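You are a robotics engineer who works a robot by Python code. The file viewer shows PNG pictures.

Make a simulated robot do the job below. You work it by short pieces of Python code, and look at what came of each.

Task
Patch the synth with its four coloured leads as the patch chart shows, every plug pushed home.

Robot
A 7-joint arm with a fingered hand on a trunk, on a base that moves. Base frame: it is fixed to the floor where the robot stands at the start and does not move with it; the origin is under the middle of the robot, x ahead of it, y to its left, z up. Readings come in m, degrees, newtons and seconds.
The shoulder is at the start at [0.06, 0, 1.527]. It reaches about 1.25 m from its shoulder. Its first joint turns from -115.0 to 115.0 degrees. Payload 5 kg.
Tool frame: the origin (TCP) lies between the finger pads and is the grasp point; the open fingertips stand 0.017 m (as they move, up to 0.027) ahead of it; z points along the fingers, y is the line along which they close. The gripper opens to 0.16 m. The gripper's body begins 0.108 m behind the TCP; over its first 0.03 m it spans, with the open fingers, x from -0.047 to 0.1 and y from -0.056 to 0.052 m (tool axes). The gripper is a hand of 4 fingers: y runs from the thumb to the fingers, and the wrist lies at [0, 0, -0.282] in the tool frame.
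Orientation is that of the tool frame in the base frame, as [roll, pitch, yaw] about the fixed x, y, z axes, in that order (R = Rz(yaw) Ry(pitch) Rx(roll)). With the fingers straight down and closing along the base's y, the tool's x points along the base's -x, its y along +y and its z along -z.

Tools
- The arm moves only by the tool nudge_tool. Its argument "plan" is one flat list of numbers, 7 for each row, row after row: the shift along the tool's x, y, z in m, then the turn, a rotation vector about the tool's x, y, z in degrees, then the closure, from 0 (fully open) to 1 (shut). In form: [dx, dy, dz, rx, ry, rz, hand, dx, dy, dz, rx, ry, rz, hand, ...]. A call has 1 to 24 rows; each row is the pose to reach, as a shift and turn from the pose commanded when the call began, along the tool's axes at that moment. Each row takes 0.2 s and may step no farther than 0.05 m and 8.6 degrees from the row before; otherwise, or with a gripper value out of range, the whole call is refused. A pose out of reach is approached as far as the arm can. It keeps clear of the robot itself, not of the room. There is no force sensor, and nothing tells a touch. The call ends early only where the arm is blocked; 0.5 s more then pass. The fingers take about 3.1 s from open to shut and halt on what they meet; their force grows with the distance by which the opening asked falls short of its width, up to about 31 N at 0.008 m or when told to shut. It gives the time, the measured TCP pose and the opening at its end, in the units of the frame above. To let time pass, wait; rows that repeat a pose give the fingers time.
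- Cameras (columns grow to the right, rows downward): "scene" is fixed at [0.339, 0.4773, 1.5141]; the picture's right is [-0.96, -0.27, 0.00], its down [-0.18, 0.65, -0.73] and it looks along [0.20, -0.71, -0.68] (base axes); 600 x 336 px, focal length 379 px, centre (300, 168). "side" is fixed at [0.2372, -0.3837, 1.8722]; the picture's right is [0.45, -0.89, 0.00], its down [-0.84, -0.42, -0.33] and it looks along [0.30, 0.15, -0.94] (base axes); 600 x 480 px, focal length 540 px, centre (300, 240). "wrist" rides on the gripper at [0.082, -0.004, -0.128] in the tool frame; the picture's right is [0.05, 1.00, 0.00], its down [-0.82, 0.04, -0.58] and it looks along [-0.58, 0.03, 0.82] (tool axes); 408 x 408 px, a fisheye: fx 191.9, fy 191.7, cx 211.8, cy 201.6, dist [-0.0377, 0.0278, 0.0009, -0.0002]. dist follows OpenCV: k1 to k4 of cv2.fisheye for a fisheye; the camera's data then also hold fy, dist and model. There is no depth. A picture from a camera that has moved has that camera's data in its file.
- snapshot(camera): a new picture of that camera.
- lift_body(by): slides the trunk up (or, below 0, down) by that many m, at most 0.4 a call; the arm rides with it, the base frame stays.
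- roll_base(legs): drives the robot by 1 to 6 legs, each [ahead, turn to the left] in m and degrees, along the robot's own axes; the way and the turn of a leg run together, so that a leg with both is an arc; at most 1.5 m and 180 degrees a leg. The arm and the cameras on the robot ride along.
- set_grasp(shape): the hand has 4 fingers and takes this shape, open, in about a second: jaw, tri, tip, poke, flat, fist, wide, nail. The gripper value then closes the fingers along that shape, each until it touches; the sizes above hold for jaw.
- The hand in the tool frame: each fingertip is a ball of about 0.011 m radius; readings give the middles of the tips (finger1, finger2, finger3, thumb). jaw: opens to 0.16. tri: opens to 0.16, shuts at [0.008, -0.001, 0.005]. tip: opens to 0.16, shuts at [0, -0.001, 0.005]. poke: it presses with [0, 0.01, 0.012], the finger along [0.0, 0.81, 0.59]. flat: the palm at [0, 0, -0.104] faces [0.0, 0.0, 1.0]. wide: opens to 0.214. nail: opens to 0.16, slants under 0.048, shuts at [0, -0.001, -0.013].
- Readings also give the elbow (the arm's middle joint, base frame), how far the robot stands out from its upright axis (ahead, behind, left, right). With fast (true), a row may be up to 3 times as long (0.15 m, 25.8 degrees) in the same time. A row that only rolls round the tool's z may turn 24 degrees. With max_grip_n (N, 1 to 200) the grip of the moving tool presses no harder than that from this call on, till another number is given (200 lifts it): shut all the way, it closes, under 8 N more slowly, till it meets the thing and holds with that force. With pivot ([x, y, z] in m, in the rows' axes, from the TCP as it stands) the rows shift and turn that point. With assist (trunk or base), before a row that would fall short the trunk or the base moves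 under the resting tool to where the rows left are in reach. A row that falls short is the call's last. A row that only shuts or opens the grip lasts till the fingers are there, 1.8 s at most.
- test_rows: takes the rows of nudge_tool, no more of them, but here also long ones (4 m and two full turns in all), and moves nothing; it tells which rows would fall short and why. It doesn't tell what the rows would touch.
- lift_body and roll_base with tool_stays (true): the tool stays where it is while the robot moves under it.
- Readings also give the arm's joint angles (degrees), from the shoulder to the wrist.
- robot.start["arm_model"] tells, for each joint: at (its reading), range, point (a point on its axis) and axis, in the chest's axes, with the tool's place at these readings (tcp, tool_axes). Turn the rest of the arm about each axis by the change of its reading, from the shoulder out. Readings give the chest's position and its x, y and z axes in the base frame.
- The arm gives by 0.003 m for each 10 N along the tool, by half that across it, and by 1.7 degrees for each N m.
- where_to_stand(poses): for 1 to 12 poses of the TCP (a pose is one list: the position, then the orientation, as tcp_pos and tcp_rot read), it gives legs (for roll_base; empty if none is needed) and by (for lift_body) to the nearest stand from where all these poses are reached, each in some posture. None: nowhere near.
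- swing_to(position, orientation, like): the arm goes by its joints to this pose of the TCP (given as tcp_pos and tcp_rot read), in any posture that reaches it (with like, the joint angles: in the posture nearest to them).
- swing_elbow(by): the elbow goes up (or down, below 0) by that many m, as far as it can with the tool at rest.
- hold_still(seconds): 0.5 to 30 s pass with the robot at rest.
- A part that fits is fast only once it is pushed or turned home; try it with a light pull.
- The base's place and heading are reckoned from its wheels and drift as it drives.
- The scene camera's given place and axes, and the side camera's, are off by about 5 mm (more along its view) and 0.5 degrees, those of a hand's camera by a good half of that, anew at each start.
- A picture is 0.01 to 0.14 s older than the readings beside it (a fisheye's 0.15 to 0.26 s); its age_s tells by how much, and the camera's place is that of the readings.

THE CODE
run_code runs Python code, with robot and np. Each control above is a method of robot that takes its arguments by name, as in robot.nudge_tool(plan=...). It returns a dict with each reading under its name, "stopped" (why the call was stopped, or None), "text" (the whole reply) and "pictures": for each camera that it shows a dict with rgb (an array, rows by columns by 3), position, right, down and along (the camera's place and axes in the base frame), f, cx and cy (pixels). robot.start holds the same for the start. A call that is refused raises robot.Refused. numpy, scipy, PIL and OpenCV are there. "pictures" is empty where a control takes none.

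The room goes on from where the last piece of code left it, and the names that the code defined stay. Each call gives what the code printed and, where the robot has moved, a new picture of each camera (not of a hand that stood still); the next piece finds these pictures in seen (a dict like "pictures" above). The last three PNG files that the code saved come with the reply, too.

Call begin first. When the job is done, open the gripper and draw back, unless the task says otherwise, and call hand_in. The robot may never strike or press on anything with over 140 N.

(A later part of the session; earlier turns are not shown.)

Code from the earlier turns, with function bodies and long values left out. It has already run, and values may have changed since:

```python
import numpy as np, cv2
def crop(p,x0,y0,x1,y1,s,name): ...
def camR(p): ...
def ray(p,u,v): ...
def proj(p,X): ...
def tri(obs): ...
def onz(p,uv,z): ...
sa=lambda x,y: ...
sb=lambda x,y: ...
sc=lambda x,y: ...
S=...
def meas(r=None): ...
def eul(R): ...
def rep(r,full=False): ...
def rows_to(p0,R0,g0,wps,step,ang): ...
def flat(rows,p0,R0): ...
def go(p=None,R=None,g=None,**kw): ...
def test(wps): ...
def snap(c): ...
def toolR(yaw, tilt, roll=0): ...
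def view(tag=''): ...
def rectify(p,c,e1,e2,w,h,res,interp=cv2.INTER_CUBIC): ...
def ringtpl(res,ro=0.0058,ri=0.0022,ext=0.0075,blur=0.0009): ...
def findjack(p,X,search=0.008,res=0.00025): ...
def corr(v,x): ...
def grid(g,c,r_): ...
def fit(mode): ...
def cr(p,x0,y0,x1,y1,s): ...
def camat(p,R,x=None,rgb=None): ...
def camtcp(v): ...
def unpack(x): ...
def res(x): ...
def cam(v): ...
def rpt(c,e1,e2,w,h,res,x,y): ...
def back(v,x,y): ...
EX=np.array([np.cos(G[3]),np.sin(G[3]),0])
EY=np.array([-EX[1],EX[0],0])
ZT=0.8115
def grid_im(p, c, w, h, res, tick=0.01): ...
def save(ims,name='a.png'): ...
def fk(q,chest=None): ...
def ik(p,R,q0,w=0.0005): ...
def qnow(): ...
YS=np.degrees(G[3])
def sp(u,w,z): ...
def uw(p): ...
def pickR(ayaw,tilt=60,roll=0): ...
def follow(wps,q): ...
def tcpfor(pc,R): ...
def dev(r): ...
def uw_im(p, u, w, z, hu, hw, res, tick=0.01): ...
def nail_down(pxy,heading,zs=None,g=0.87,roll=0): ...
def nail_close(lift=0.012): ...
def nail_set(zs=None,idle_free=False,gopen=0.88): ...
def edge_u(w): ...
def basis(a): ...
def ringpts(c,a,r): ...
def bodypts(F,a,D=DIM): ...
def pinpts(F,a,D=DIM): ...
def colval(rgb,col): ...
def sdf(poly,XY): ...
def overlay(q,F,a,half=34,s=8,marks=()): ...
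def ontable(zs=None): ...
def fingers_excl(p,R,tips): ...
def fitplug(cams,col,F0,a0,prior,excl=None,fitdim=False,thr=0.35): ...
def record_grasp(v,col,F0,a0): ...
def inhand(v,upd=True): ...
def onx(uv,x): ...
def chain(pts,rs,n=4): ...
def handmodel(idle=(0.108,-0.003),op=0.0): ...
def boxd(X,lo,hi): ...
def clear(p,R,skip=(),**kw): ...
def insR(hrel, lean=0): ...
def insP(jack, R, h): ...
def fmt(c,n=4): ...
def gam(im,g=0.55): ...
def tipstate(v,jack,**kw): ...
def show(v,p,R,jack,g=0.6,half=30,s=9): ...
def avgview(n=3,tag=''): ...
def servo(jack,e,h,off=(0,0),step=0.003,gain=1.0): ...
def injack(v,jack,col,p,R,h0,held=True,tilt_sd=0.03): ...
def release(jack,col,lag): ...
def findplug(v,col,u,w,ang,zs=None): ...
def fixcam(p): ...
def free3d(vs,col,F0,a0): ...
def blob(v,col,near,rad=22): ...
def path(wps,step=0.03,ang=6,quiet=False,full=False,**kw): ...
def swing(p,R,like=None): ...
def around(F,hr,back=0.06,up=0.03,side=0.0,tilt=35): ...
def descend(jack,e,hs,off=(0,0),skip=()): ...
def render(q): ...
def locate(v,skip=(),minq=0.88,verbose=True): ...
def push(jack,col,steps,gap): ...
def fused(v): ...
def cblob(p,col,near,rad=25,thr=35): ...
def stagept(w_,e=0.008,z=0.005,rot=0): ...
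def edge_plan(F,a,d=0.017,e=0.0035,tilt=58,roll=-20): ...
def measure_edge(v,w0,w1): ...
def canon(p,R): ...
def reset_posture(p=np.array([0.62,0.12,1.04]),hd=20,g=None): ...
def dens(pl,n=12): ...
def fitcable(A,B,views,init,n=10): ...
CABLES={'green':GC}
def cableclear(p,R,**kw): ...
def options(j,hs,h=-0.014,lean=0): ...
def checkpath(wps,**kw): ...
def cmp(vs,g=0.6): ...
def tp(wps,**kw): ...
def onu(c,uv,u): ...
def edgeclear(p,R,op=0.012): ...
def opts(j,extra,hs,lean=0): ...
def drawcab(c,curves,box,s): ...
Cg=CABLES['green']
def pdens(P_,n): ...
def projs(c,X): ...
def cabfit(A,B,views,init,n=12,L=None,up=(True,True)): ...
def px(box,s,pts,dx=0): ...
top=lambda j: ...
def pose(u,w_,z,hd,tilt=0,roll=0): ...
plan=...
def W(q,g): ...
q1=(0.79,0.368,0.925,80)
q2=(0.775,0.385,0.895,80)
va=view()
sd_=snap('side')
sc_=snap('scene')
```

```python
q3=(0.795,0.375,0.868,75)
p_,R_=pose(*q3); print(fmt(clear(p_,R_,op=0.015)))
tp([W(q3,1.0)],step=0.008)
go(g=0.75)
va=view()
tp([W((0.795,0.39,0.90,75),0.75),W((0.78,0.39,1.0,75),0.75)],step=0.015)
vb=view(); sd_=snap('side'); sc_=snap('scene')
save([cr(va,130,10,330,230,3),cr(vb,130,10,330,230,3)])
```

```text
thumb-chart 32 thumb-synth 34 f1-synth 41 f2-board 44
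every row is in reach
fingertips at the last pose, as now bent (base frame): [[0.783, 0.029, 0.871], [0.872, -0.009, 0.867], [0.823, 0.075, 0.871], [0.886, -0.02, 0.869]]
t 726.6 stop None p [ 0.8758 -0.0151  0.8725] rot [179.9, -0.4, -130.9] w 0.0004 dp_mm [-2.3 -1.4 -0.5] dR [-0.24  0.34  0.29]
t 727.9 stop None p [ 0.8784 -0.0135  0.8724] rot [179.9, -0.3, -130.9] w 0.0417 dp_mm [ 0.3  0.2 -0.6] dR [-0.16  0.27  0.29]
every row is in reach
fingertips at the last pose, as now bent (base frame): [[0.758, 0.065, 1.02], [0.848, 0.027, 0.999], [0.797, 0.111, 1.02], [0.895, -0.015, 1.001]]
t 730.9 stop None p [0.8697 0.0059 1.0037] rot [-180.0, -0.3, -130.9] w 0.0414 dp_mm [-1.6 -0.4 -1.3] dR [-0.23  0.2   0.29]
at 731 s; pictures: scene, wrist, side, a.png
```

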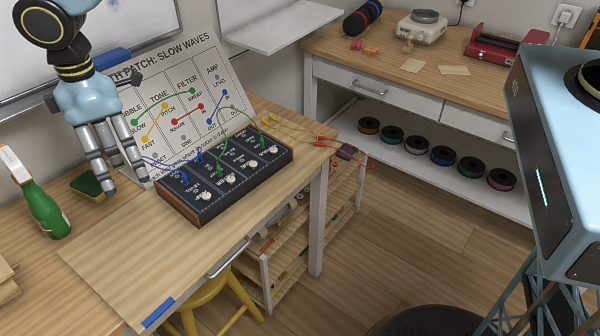

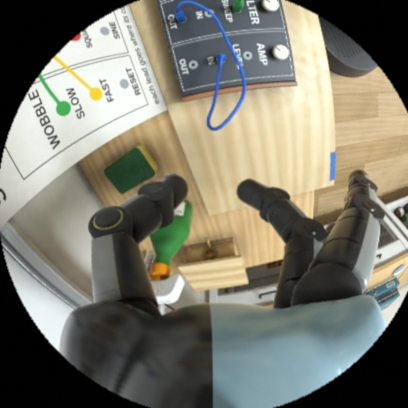

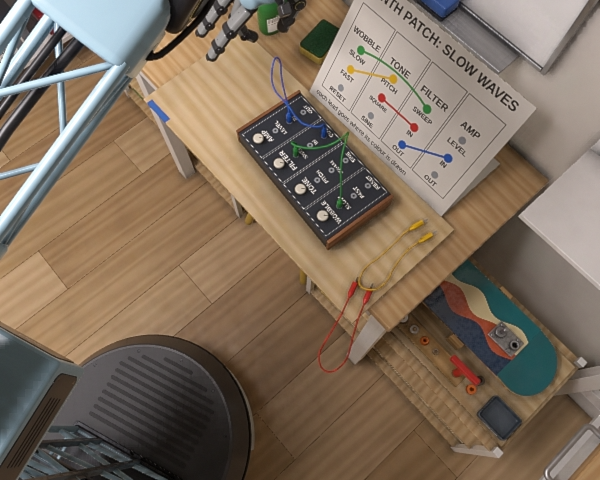

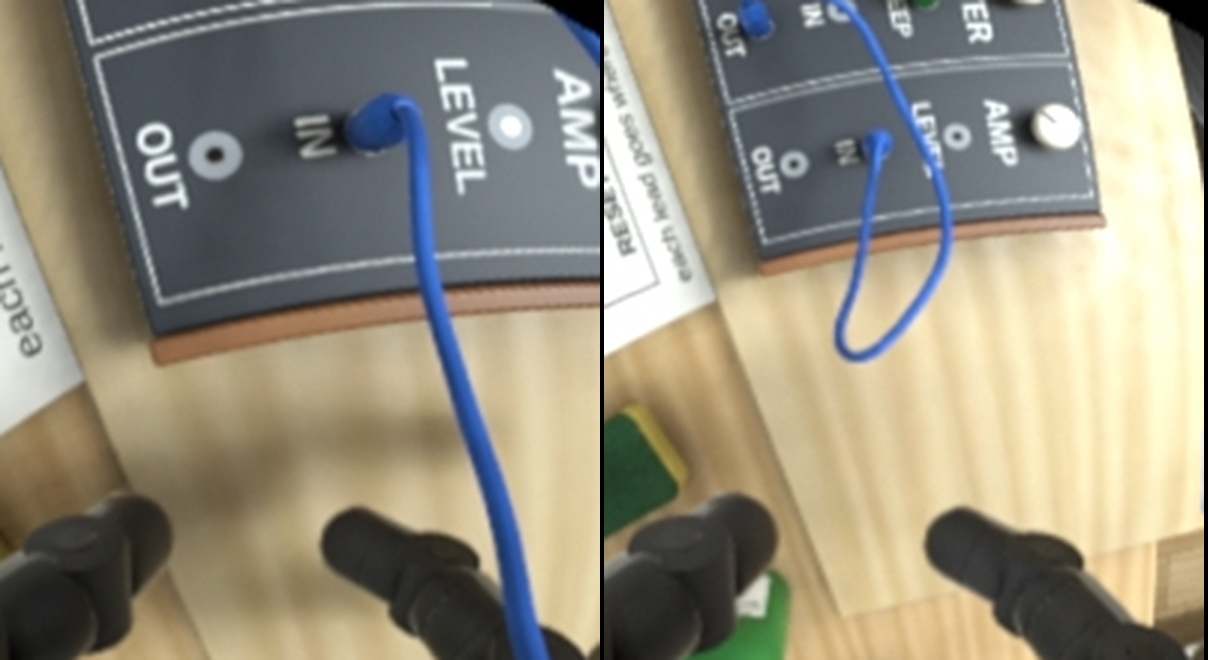

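```python
save([cr(vb,160,0,280,140,5),cr(sc_,125,120,245,200,5),cr(sd_,255,45,355,165,5)])
```

```text
at 731 s; pictures: a.png
```

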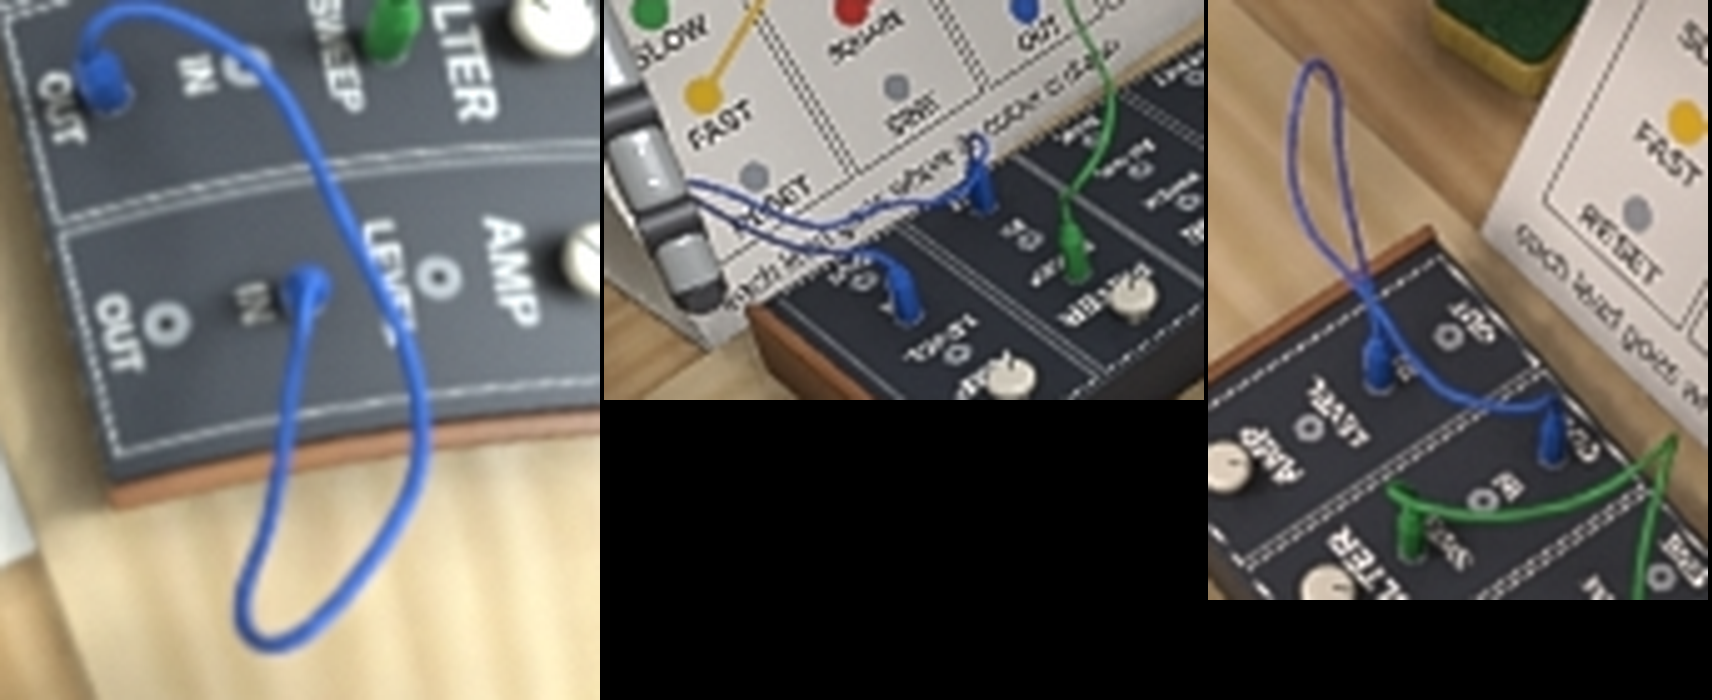

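```python
pw=px((160,0),5,[(95,30),(130,10),(190,20),(260,70),(310,155),(370,275),(415,370),(420,470),(350,590),(275,648),(240,610),(275,490),(300,330)])
ps=px((125,120),5,[(972,140),(985,145),(965,190),(900,207),(830,225),(760,205),(690,182)],604); ps2=px((125,120),5,[(690,202),(790,243),(870,255),(895,265)],604)
pd_=px((255,45),5,[(1550,405),(1480,402),(1420,372),(1365,295),(1305,220),(1295,150),(1315,63),(1337,110),(1345,220),(1375,320)],1208)
cb_=cam(vb); sc2=fixcam(sc_); sd2=fixcam(sd_)
Cb=cabfit(top('FOUT'),top('AIN'),[(cb_,pw),(sc2,ps),(sc2,ps2),(sd2,pd_)],[sp(0.775,0.195,0.905),sp(0.745,0.215,0.91),sp(0.735,0.29,0.92),sp(0.76,0.37,0.93),sp(0.75,0.32,0.91),sp(0.742,0.28,0.90)])
CABLES['blue']=Cb
for x in Cb[::6]: print(uw(x))
d=np.r_[0,np.cumsum(np.linalg.norm(np.diff(Cg,axis=0),axis=1))]
print('green')
for i in range(0,160,8): print(round(d[i],3),uw(Cg[i]))
```

```text
cost 30.4 len 0.337
[0.7793 0.1985 0.8876]
[0.768  0.1994 0.9072]
[0.7525 0.2089 0.9095]
[0.7425 0.2258 0.91  ]
[0.7377 0.2474 0.916 ]
[0.7348 0.2711 0.9272]
[0.7315 0.2941 0.9396]
[0.733  0.313  0.9535]
[0.7417 0.3272 0.9669]
[0.7544 0.3391 0.9744]
[0.7659 0.3456 0.9731]
[0.7706 0.3426 0.9625]
[0.7668 0.3315 0.9453]
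[0.7568 0.3125 0.9246]
[0.7472 0.2861 0.9033]
green
0.0 [0.7039 0.1985 0.8886]
0.025 [0.6953 0.1998 0.9119]
0.044 [0.6922 0.188  0.9252]
0.062 [0.6964 0.1723 0.9324]
0.08 [0.7081 0.1591 0.937 ]
0.099 [0.7235 0.149  0.9404]
0.116 [0.7384 0.1418 0.9437]
0.129 [0.75   0.1369 0.948 ]
0.14 [0.7584 0.1335 0.9536]
0.149 [0.7638 0.131  0.961 ]
0.159 [0.7662 0.1285 0.9697]
0.168 [0.7657 0.1254 0.9781]
0.177 [0.762  0.1209 0.9847]
0.186 [0.7558 0.1154 0.989 ]
0.196 [0.7483 0.1096 0.9907]
0.205 [0.7405 0.1039 0.9898]
0.217 [0.7326 0.0973 0.9854]
0.232 [0.7242 0.0879 0.9762]
0.255 [0.7154 0.0749 0.9601]
0.288 [0.7079 0.0611 0.9309]
at 731 s; pictures: none, as the robot has not moved
```

```python
plan=[(0.752,0.112,1.05,38),(0.752,0.112,0.975,38),(0.70,0.115,0.985,70),(0.64,0.115,0.96,90),(0.595,0.115,0.90,90,0,15),(0.582,0.115,0.85,90,0,20)]
for q in plan+[(0.582,0.115,0.85,90,0,-20)]:
    p_,R_=pose(*q); print(q,np.round([R_[:,2]@EX,R_[:,2]@EY],2),fmt(clear(p_,R_,op=0.008)),'|',fmt(cableclear(p_,R_,op=0.008)))
```

```text
(0.752, 0.112, 1.05, 38) [0. 0.] f3-SWEEP 156 f1-SWEEP 160 thumb-SLOW 162 f2-SWEEP 162 | f2~green 50 thumb~green 51 f1~green 116 f3~green 118
(0.752, 0.112, 0.975, 38) [0. 0.] f3-SWEEP 81 f1-SWEEP 89 thumb-SLOW 97 f2-SWEEP 98 | thumb~green 14 f2~green 15 f1~green 49 f3~green 53
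(0.7, 0.115, 0.985, 70) [0. 0.] thumb-SLOW 96 f2-knob1 100 f2-SLOW 105 f2-SWEEP 108 | thumb~green -3 f2~green 45 f3~green 94 palm~green 106
(0.64, 0.115, 0.96, 90) [0. 0.] thumb-knob1 75 f2-knob1 80 thumb-SLOW 85 thumb-knob0 90 | thumb~green 33 f2~green 88 palm~green 100 cam~green 121
(0.595, 0.115, 0.9, 90, 0, 15) [-0.26  0.  ] thumb-knob1 23 thumb-synth 28 thumb-knob0 53 f2-synth 68 | thumb~green 43 palm~green 53 cam~green 81 thumb~blue 113
(0.582, 0.115, 0.85, 90, 0, 20) [-0.34  0.  ] thumb-knob1 -9 thumb-synth -4 thumb-board 18 f2-board 34 | palm~green 32 thumb~green 47 cam~green 58 palm~blue 104
(0.582, 0.115, 0.85, 90, 0, -20) [ 0.34 -0.  ] thumb-synth 17 f2-board 19 thumb-knob1 27 thumb-board 35 | thumb~green 81 palm~green 119 cam~green 148 thumb~blue 148
at 731 s; pictures: none, as the robot has not moved
```

```python
plan[4]=(0.595,0.115,0.90,90,0,-15); plan[5]=(0.582,0.115,0.848,90,0,-20)
print(test([pose(0.75,0.30,1.07,60)]+[pose(*q) for q in plan])['text'])
tp([W((0.75,0.30,1.07,60),0.8),W(plan[0],0.8),W(plan[1],0.8)],step=0.025)
va=view()
go(g=1.0,max_grip_n=5)
vb=view()
save([cr(va,130,130,290,260,4),cr(vb,130,130,290,260,4)])
print(S['last']['elbow'])
```

```text
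every row is in reach
fingertips at the last pose, as now bent (base frame): [[0.448, -0.126, 0.824], [0.546, -0.141, 0.836], [0.474, -0.072, 0.823], [0.599, -0.167, 0.859]]
every row is in reach
fingertips at the last pose, as now bent (base frame): [[0.448, -0.126, 0.824], [0.546, -0.141, 0.836], [0.474, -0.072, 0.823], [0.599, -0.167, 0.859]]
every row is in reach
fingertips at the last pose, as now bent (base frame): [[0.669, -0.115, 0.995], [0.718, -0.2, 0.974], [0.728, -0.102, 0.995], [0.731, -0.262, 0.976]]
t 735.1 stop None p [ 0.724  -0.2308  0.9783] rot [-180.0, 0.0, -168.1] w 0.032 dp_mm [-0.  -0.4 -1.7] dR [-0.   -0.    0.09]
t 737.6 stop None p [ 0.7244 -0.2308  0.9782] rot [-179.9, 0.1, -168.1] w 0.0 dp_mm [ 0.4 -0.4 -1.8] dR [-0.08 -0.12  0.09]
[0.4312, -0.2338, 1.6175]
at 738 s; pictures: scene, wrist, side, a.png
```

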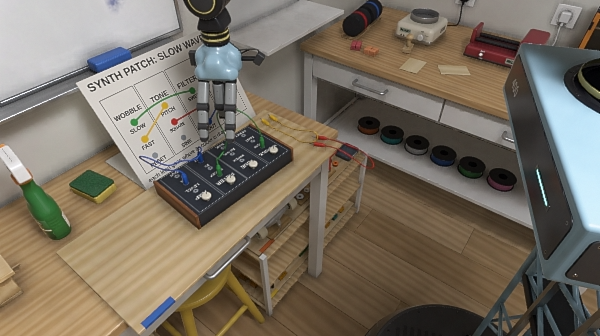

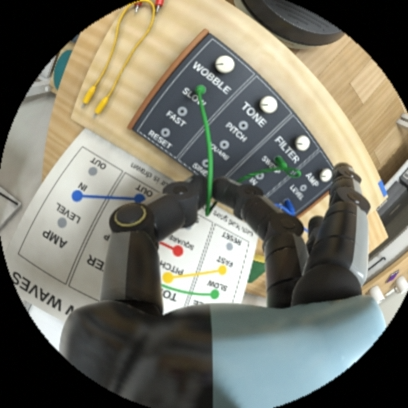

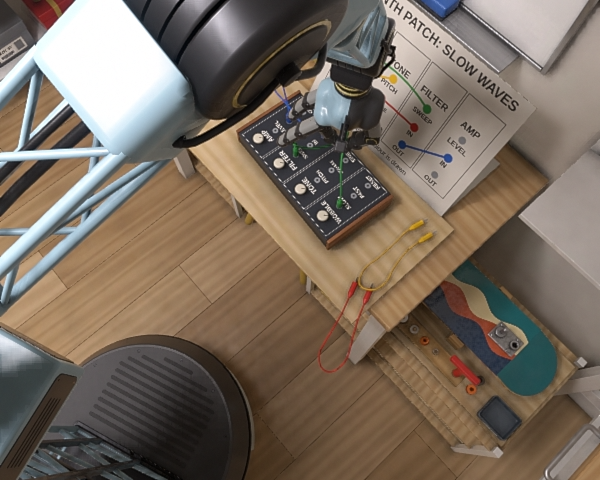

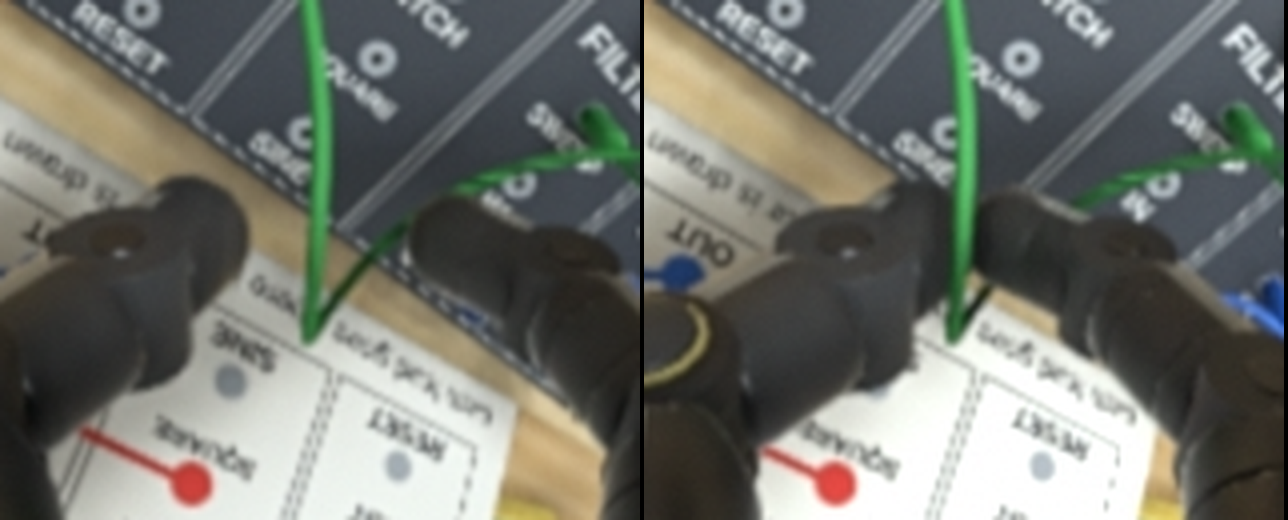

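```python
tp([W(q,1.0) for q in plan[2:5]],step=0.012,ang=5)
va=view()
print(S['last']['elbow'],S['last']['joint angles'])
```

```text
every row is in reach
fingertips at the last pose, as now bent (base frame): [[0.474, -0.139, 0.878], [0.578, -0.156, 0.897], [0.505, -0.087, 0.878], [0.593, -0.164, 0.903]]
t 742.9 stop None p [ 0.584  -0.1596  0.9038] rot [-165.2, 0.1, -116.0] w 0.0 dp_mm [ 1.4 -1.2 -0.8] dR [0.18 0.14 0.19]
[0.5042, 0.0565, 1.5999] [-10.0, 59.1, -27.6, 125.7, -48.7, -23.7, -107.6]
at 743 s; pictures: scene, wrist, side
```

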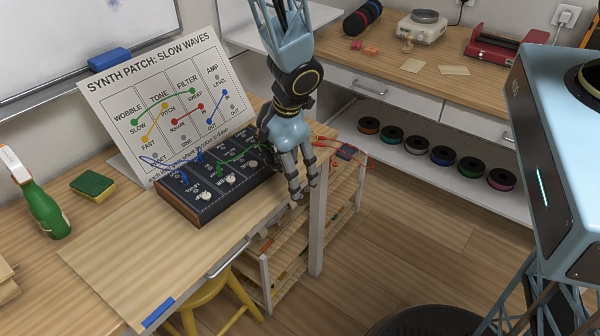

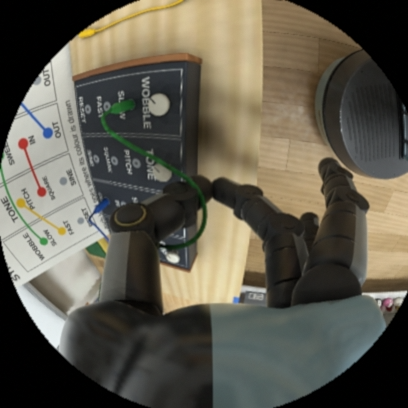

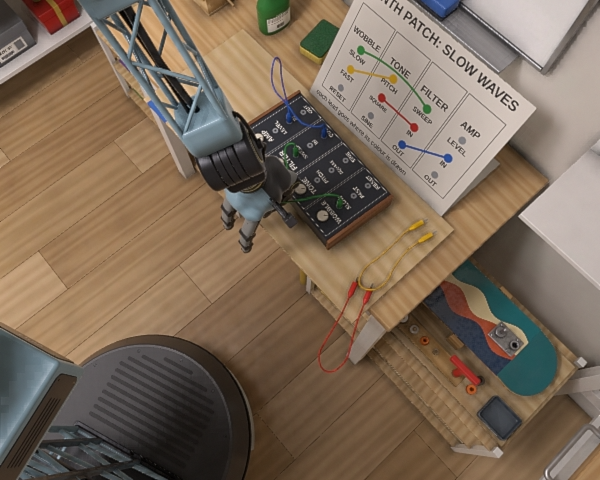

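```python
tp([W((0.578,0.12,0.848,90,0,-20),1.0)],step=0.008,ang=5)
va=view()
save([cr(va,70,70,270,290,4)])
print(S['last']['gripper_width'])
```

```text
every row is in reach
fingertips at the last pose, as now bent (base frame): [[0.472, -0.132, 0.816], [0.565, -0.144, 0.844], [0.499, -0.078, 0.816], [0.58, -0.152, 0.852]]
t 745.3 stop None p [ 0.568  -0.1466  0.8512] rot [-160.0, 0.2, -116.2] w 0.0 dp_mm [-1.2 -0.3 -1.2] dR [ 0.18 -0.09 -0.01]
0.0
at 746 s; pictures: scene, wrist, side, a.png
```

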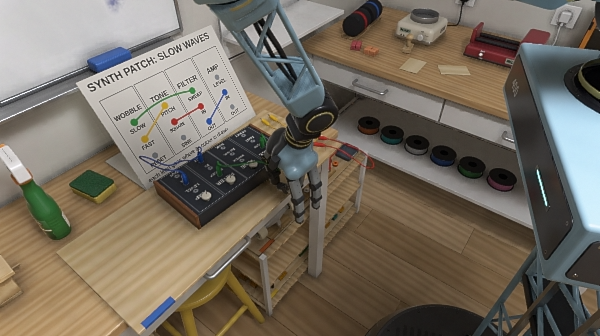

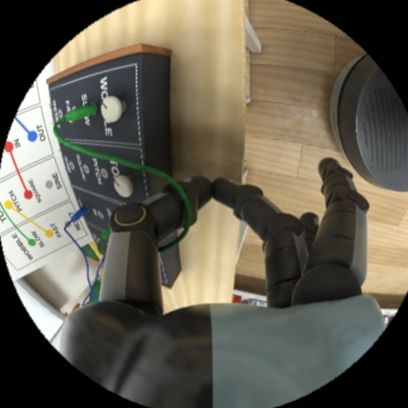

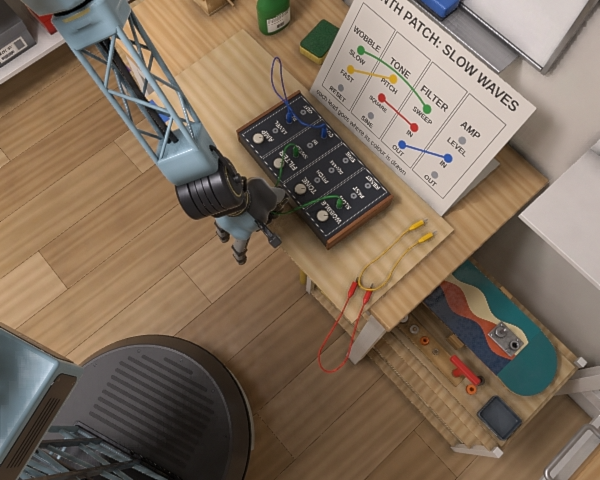

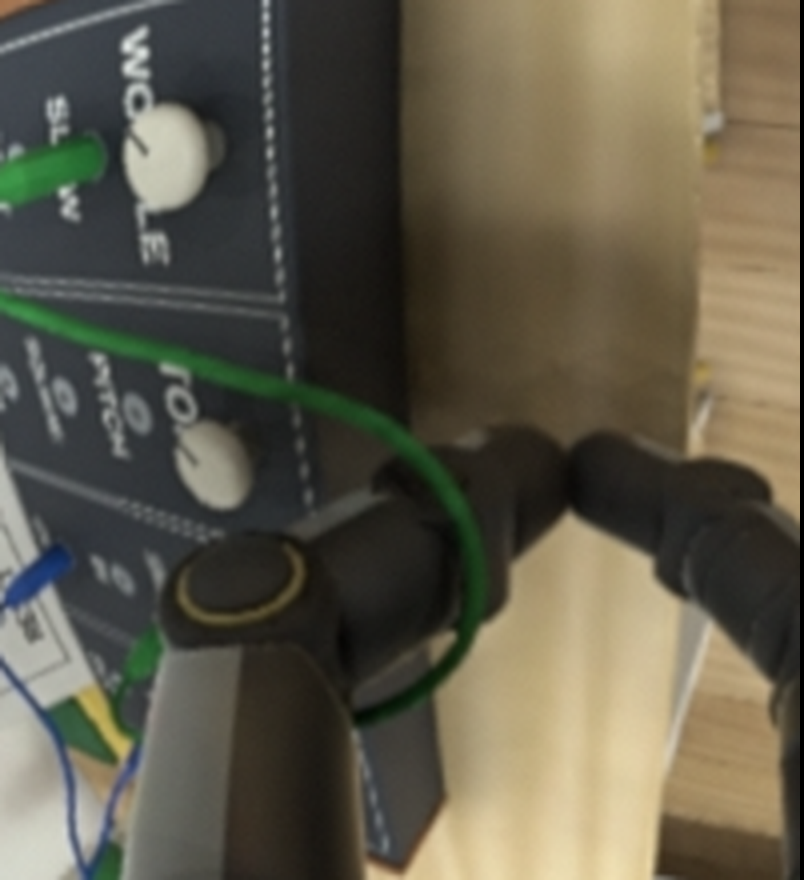

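```python
tp([W((0.55,0.12,0.835,90,0,-20),1.0)],step=0.006,ang=5)
va=view(); sd_=snap('side')
save([cr(va,50,70,250,290,3),cr(sd_,240,130,360,240,6)])
print(S['last']['gripper_width'])
```

```text
every row is in reach
fingertips at the last pose, as now bent (base frame): [[0.447, -0.12, 0.803], [0.54, -0.132, 0.831], [0.474, -0.066, 0.803], [0.555, -0.139, 0.839]]
t 747.3 stop None p [ 0.5448 -0.1344  0.8396] rot [-160.1, 0.2, -116.2] w 0.0 dp_mm [ 0.7 -0.5  0.2] dR [ 0.22  0.   -0.01]
0.0
at 748 s; pictures: scene, wrist, side, a.png
```

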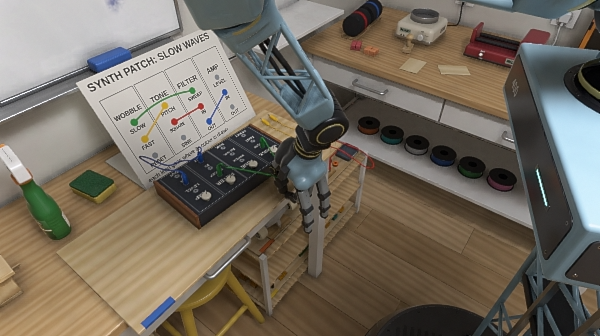

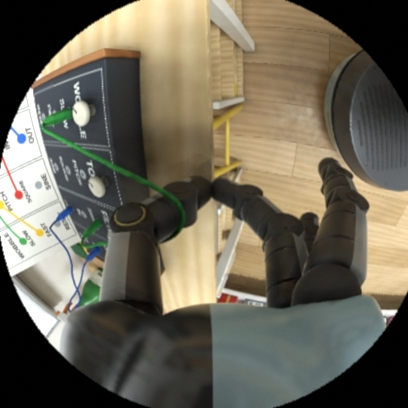

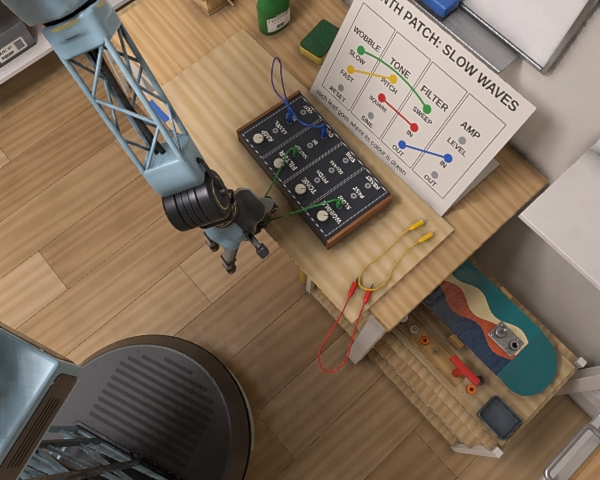

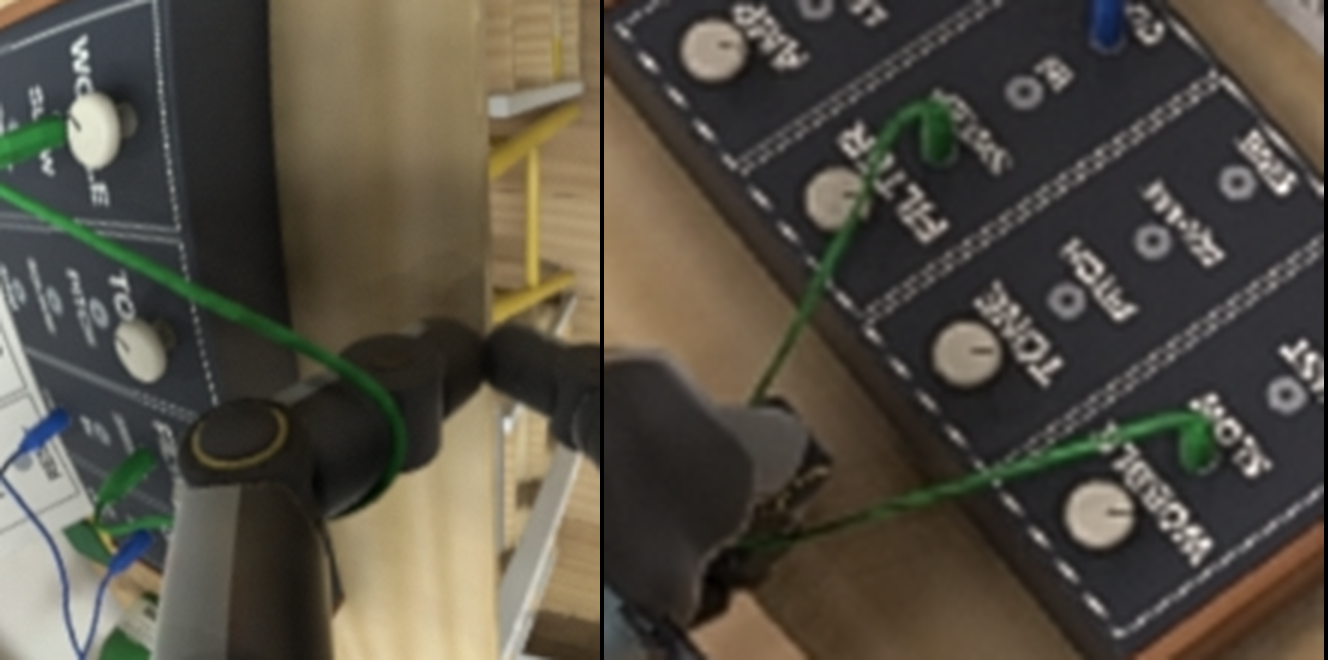

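```python
robot.hold_still(seconds=4)
tp([W((0.56,0.12,0.845,90,0,-15),0.7)],step=0.006)
tp([W((0.575,0.12,0.90,90,0,-10),0.7),W((0.60,0.12,0.96,90,0,0),0.7)],step=0.012)
va=view(); sd_=snap('side')
save([cr(va,50,70,250,290,3),cr(sd_,240,130,360,240,6)])
```

```text
every row is in reach
fingertips at the last pose, as now bent (base frame): [[0.454, -0.123, 0.822], [0.549, -0.136, 0.842], [0.48, -0.069, 0.822], [0.565, -0.144, 0.849]]
t 753.1 stop None p [ 0.5544 -0.1369  0.8489] rot [-164.9, 0.1, -116.0] w 0.0479 dp_mm [ 1.   1.6 -0.7] dR [ 0.05 -0.13  0.19]
every row is in reach
fingertips at the last pose, as now bent (base frame): [[0.466, -0.129, 0.979], [0.56, -0.142, 0.959], [0.491, -0.075, 0.98], [0.624, -0.173, 0.961]]
t 756.2 stop None p [ 0.5908 -0.1568  0.9629] rot [-179.7, 0.1, -116.1] w 0.0483 dp_mm [ 0.3 -0.1 -2.1] dR [-0.04 -0.31  0.09]
at 757 s; pictures: scene, wrist, side, a.png
```

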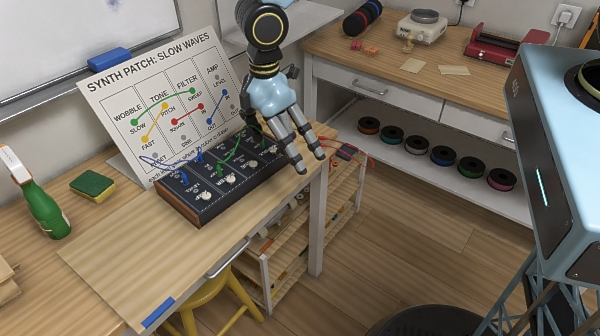

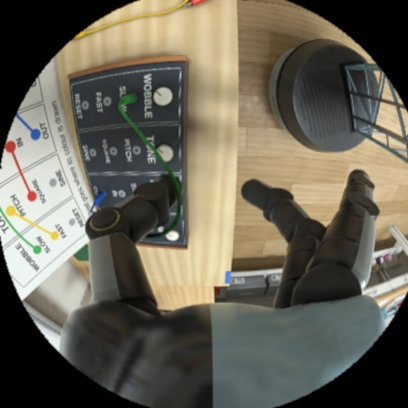

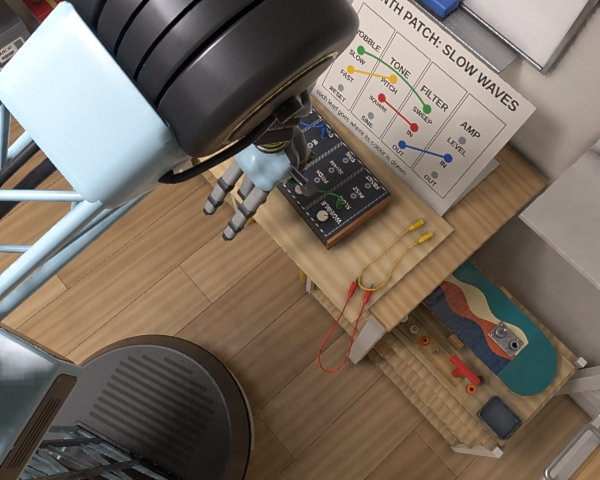

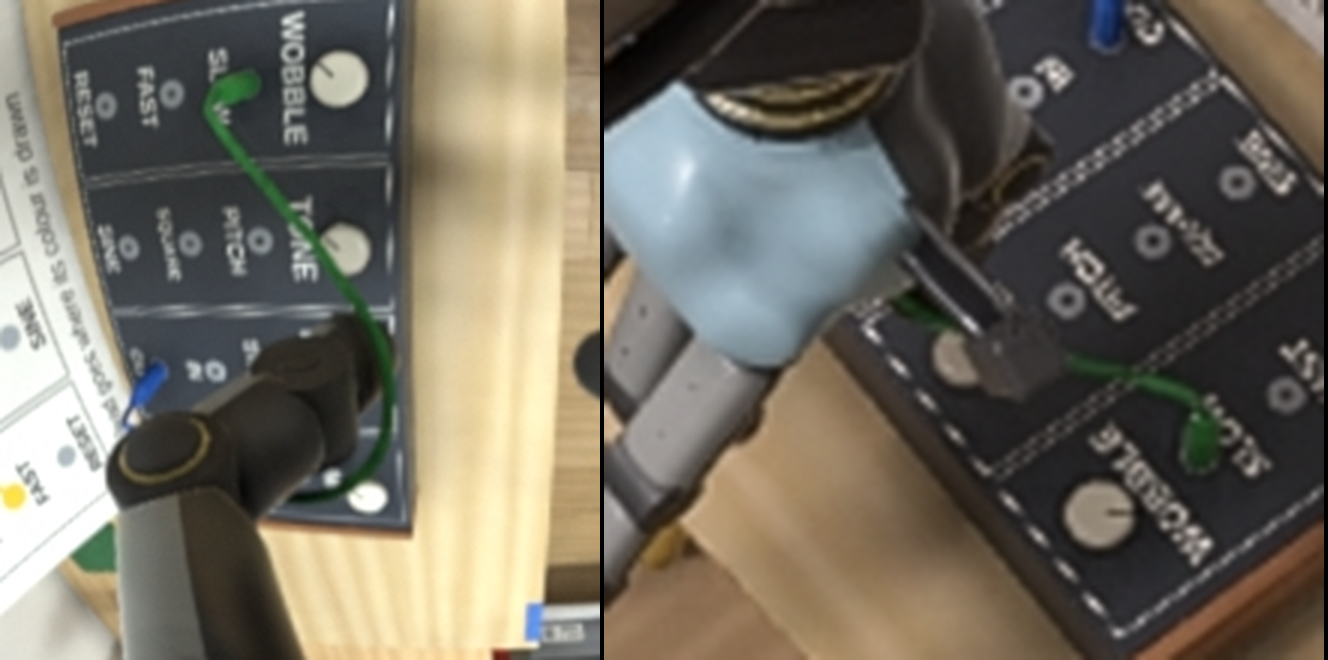

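```python
print(S['last']['elbow'])
tp([W((0.65,0.12,1.0,70,0,0),0.7),W((0.67,0.12,1.07,30,0,0),0.7),W((0.66,0.08,1.08,0,0,0),0.3)],step=0.015)
va=avgview(2); sd_=snap('side'); sc_=snap('scene')
save([cr(va,130,70,330,230,3.5),cr(sd_,240,110,370,240,4.5),cr(sc_,170,90,310,230,4)])
print(S['last']['elbow'])
```

```text
[0.392, -0.2554, 1.6538]
every row is in reach
fingertips at the last pose, as now bent (base frame): [[0.656, -0.094, 1.1], [0.643, -0.187, 1.079], [0.71, -0.12, 1.1], [0.612, -0.252, 1.081]]
t 760.6 stop None p [ 0.625  -0.2197  1.084 ] rot [-179.9, 0.2, 154.0] w 0.1105 dp_mm [-3.  -1.1 -1. ] dR [-0.18 -0.14  0.19]
[0.349, -0.2007, 1.7362]
at 761 s; pictures: scene, wrist, side, a.png
```

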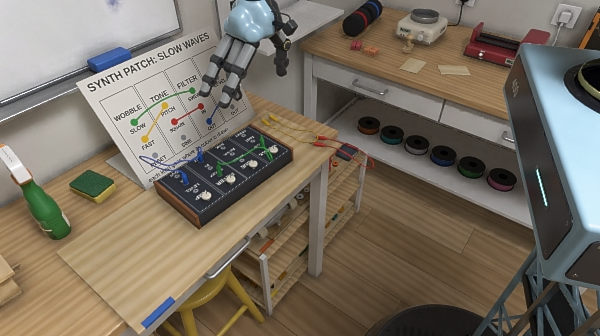

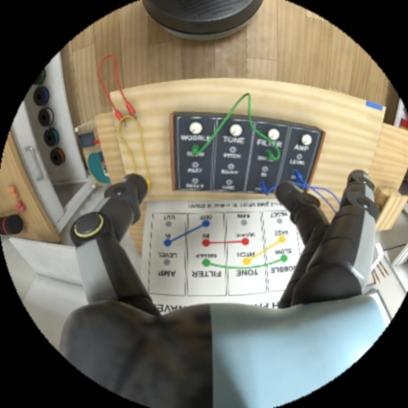

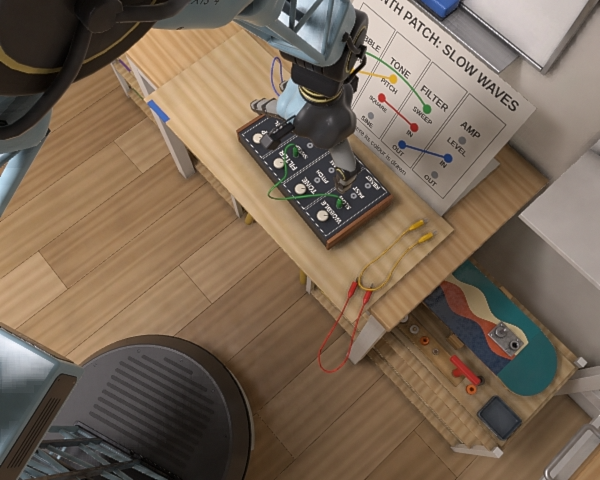

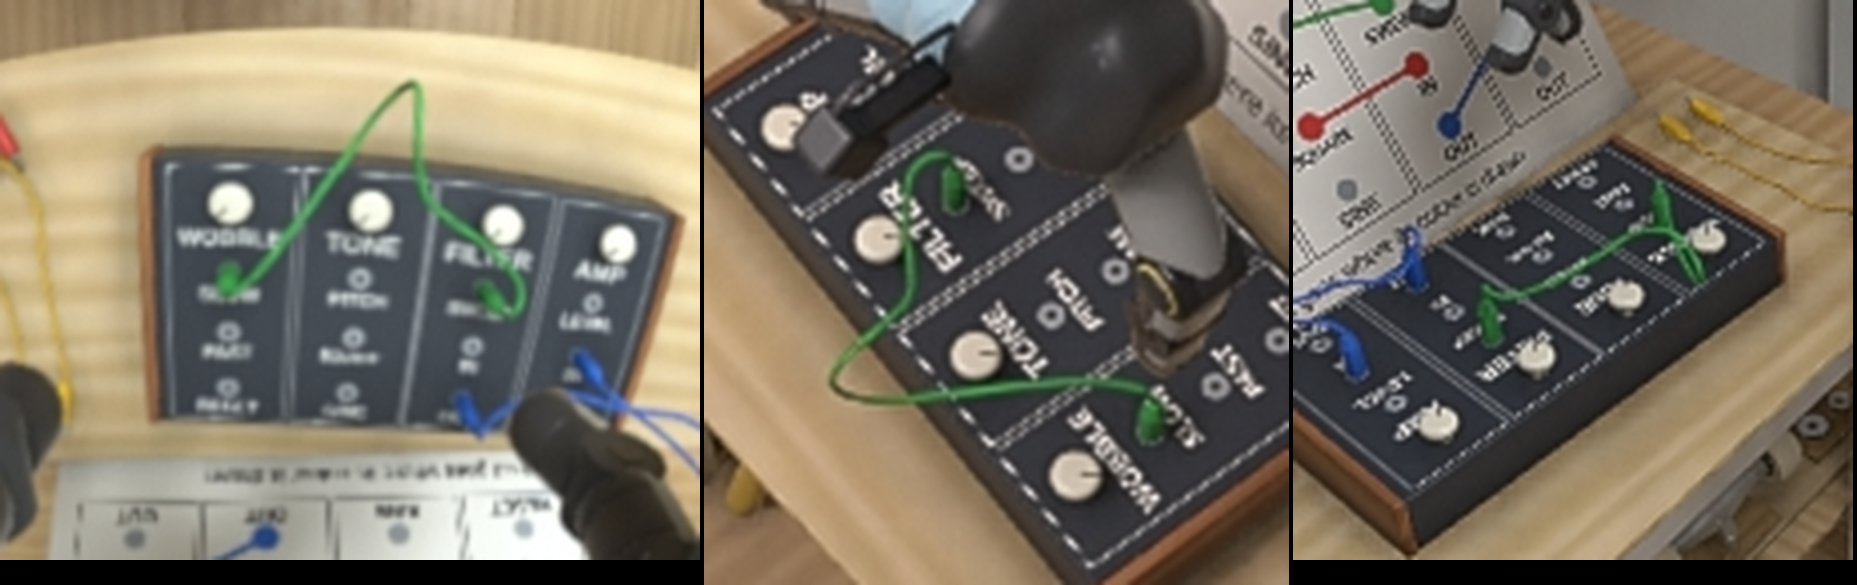

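```python
pw=px((130,70),3.5,[(500,315),(520,295),(495,255),(440,215),(420,175),(420,110),(412,82),(380,115),(330,185),(280,245),(240,290)])
pd_=px((240,110),4.5,[(948,158),(915,170),(907,230),(908,295),(880,325),(845,360),(835,390),(880,402),(980,392),(1080,383),(1140,390)],704)
ps=px((170,90),4,[(1490,290),(1520,295),(1570,275),(1620,242),(1665,228),(1690,250),(1700,280),(1680,255),(1665,210),(1660,182)],1293)
Cg=cabfit(top('SWEEP'),top('SLOW'),[(cam(va),pw),(fixcam(sc_),ps),(fixcam(sd_),pd_)],[sp(0.70,0.20,0.91),sp(0.665,0.17,0.92),sp(0.64,0.14,0.93),sp(0.60,0.12,0.92),sp(0.65,0.09,0.905),sp(0.69,0.06,0.90)])
CABLES['green']=Cg
for x in Cg[::6]: print(uw(x))
tp([W((0.70,-0.06,1.06,0,0,0),0.3),W((0.76,-0.07,0.97,0,0,0),0.3)],step=0.025)
v=avgview(3); print(S['last']['elbow'])
save([uw_im(cam(v),0.73,-0.06,ZT+0.005,0.32,0.22,0.0004)])
```

```text
cost 14.1 len 0.339
[0.7039 0.1985 0.8876]
[0.6939 0.1998 0.903 ]
[0.6763 0.1925 0.9058]
[0.6618 0.1756 0.9107]
[0.6489 0.1558 0.9216]
[0.6345 0.1394 0.9359]
[0.6172 0.1305 0.9478]
[0.6002 0.1274 0.9499]
[0.5889 0.1265 0.9408]
[0.5899 0.1233 0.9272]
[0.6031 0.1161 0.9159]
[0.6246 0.1047 0.9113]
[0.6486 0.0899 0.9122]
[0.6722 0.0732 0.9141]
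[0.6944 0.0574 0.9091]
every row is in reach
fingertips at the last pose, as now bent (base frame): [[0.679, -0.273, 0.99], [0.681, -0.338, 0.968], [0.734, -0.299, 0.99], [0.621, -0.458, 0.97]]
t 763.8 stop None p [ 0.6507 -0.3974  0.9756] rot [-180.0, 0.0, 153.5] w 0.1107 dp_mm [-0.8 -0.   0.6] dR [-0.    0.   -0.31]
[0.3684, -0.3118, 1.6161]
at 764 s; pictures: scene, wrist, side, a.png
```

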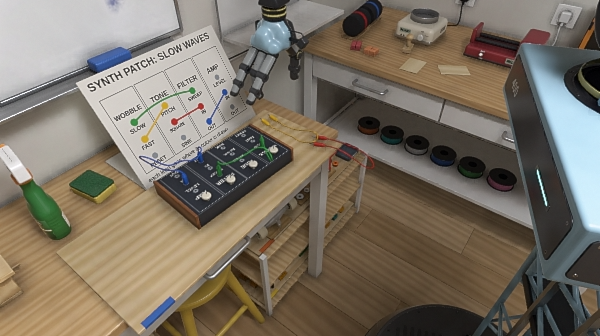

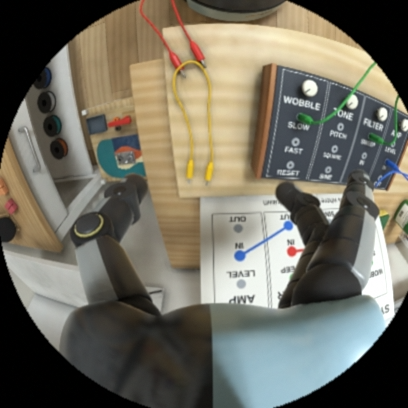

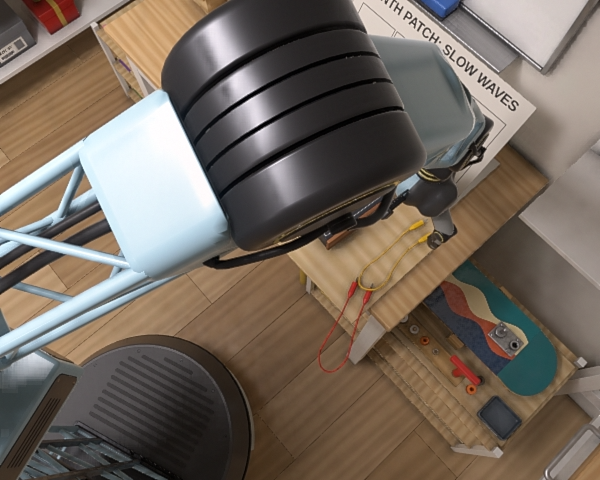

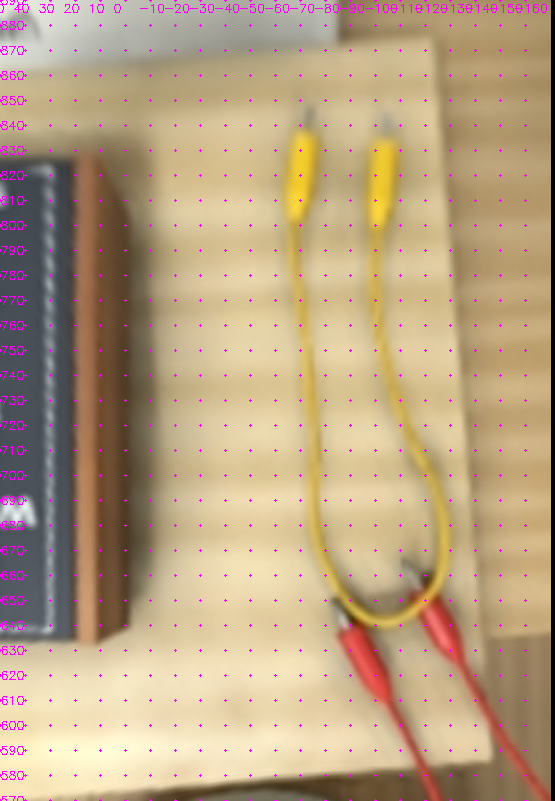

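```python
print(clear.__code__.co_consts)
for (u_,w_,hd) in [(0.823,-0.103,180),(0.823,-0.103,160),(0.823,-0.103,200),(0.80,-0.103,180),(0.78,-0.103,180),(0.823,-0.103,0),(0.823,-0.103,-30),(0.823,-0.072,0)]:
    R_=toolR(YS+hd,0); p_=sp(u_,w_,ZT+0.004)
    print(u_,w_,hd,fmt(clear(p_,R_,op=0.006)))
```

```text
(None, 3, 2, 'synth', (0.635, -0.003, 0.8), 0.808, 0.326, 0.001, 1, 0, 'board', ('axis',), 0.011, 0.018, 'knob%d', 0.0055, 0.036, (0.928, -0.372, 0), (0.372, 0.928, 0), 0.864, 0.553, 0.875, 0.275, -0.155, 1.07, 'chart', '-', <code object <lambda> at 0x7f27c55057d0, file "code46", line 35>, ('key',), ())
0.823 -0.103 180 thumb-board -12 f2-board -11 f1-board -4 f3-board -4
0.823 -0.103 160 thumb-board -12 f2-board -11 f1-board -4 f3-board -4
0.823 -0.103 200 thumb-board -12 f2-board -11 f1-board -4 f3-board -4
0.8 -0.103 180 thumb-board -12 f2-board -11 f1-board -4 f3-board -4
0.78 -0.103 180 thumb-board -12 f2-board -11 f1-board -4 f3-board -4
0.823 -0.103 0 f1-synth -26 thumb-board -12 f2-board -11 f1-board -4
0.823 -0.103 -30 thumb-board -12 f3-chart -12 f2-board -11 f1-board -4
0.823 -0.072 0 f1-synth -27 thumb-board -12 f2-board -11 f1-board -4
at 764 s; pictures: none, as the robot has not moved
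```

```python
r=clear(p_,R_,op=0.006); print(type(r), r[:2] if isinstance(r,list) else list(r.items())[:2])
def nob(r):
    if isinstance(r,dict): return {k:x for k,x in r.items() if 'board' not in k}
    return [x for x in r if not any('board' in str(y) for y in x)]
for (u_,w_,hd) in [(0.823,-0.103,180),(0.823,-0.103,160),(0.823,-0.103,200),(0.80,-0.103,180),(0.78,-0.103,180)]:
    R_=toolR(YS+hd,0); p_=sp(u_,w_,ZT+0.004)
    print(u_,w_,hd,fmt(nob(clear(p_,R_,op=0.006))))
sd_=robot.start['pictures']['side']; sc_=snap('scene')
c=cam(v)
print(uw(onz(c,(200,197),ZT-0.009)))
```

```text
<class 'list'> [('f1-synth', np.float64(-0.026750000000000013)), ('thumb-board', np.float64(-0.0125))]
0.823 -0.103 180 cam-chart 18 thumb-synth 31 thumb-chart 33 f2-chart 45
0.823 -0.103 160 thumb-chart 25 cam-chart 33 thumb-synth 42 f2-chart 49
0.823 -0.103 200 cam-chart 19 thumb-synth 32 f2-chart 39 thumb-chart 40
0.8 -0.103 180 thumb-synth 28 cam-chart 38 thumb-chart 53 f2-chart 62
0.78 -0.103 180 thumb-synth 28 cam-chart 55 thumb-chart 70 f2-chart 78
[ 0.8829 -0.0847  0.8025]
at 764 s; pictures: none, as the robot has not moved
```

```python
for q in [(0.824,-0.0715,ZT+0.0135,177,-12),(0.826,-0.042,ZT+0.0135,177,-12),(0.826,-0.042,ZT+0.0135,165,-12),(0.826,-0.042,ZT+0.0135,165,-12,8),(0.826,-0.042,ZT+0.0135,165,-12,-8),(0.826,-0.042,ZT+0.0135,165,0)]:
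    p_,R_=pose(*q); print(q,np.round([R_[:,2]@EX,R_[:,2]@EY],2),fmt(clear(p_,R_,op=0.002)))
print(S['last']['joint angles'],S['last']["joints allow a turn about the tool's z of"])
r=test([pose(0.76,-0.08,0.97,60),pose(0.76,-0.08,0.97,120),pose(0.76,-0.08,0.97,177,-12),pose(0.824,-0.0715,0.90,177,-12),pose(0.824,-0.0715,ZT+0.0135,177,-12)])
```

```text
(0.824, -0.0715, 0.825, 177, -12) [ 0.21 -0.01] f2-board 2 thumb-board 2 f3-board 4 thumb-synth 12
(0.826, -0.042, 0.825, 177, -12) [ 0.21 -0.01] thumb-synth -2 f2-board 2 thumb-board 2 f3-board 4
(0.826, -0.042, 0.825, 165, -12) [ 0.2  -0.05] f2-board 2 thumb-board 2 f3-board 4 thumb-synth 6
(0.826, -0.042, 0.825, 165, -12, 8) [ 0.17 -0.19] thumb-board -1 f2-board 4 thumb-synth 6 f3-board 19
(0.826, -0.042, 0.825, 165, -12, -8) [0.24 0.08] f3-board -11 f2-board -1 f1-board 1 thumb-board 5
(0.826, -0.042, 0.825, 165, 0) [0. 0.] f2-board 1 thumb-board 2 f1-board 10 f3-board 10
[46.9, 56.8, 18.2, 93.5, -27.4, 34.2, -77.0] [310.0, -120.0]
would fall short: row 3, 4, 5 (row 3: joint 7 at its end (1 is at the shoulder); short by 0.001 m and 54.0 degrees; another posture of the arm reaches the last pose; with assist the robot looks for a place from which the rows are in reach)
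fingertips at the last pose, as now bent (base frame): [[0.669, -0.549, 0.851], [0.675, -0.487, 0.824], [0.617, -0.522, 0.838], [0.74, -0.369, 0.825]]
at 764 s; pictures: scene, wrist, side
```

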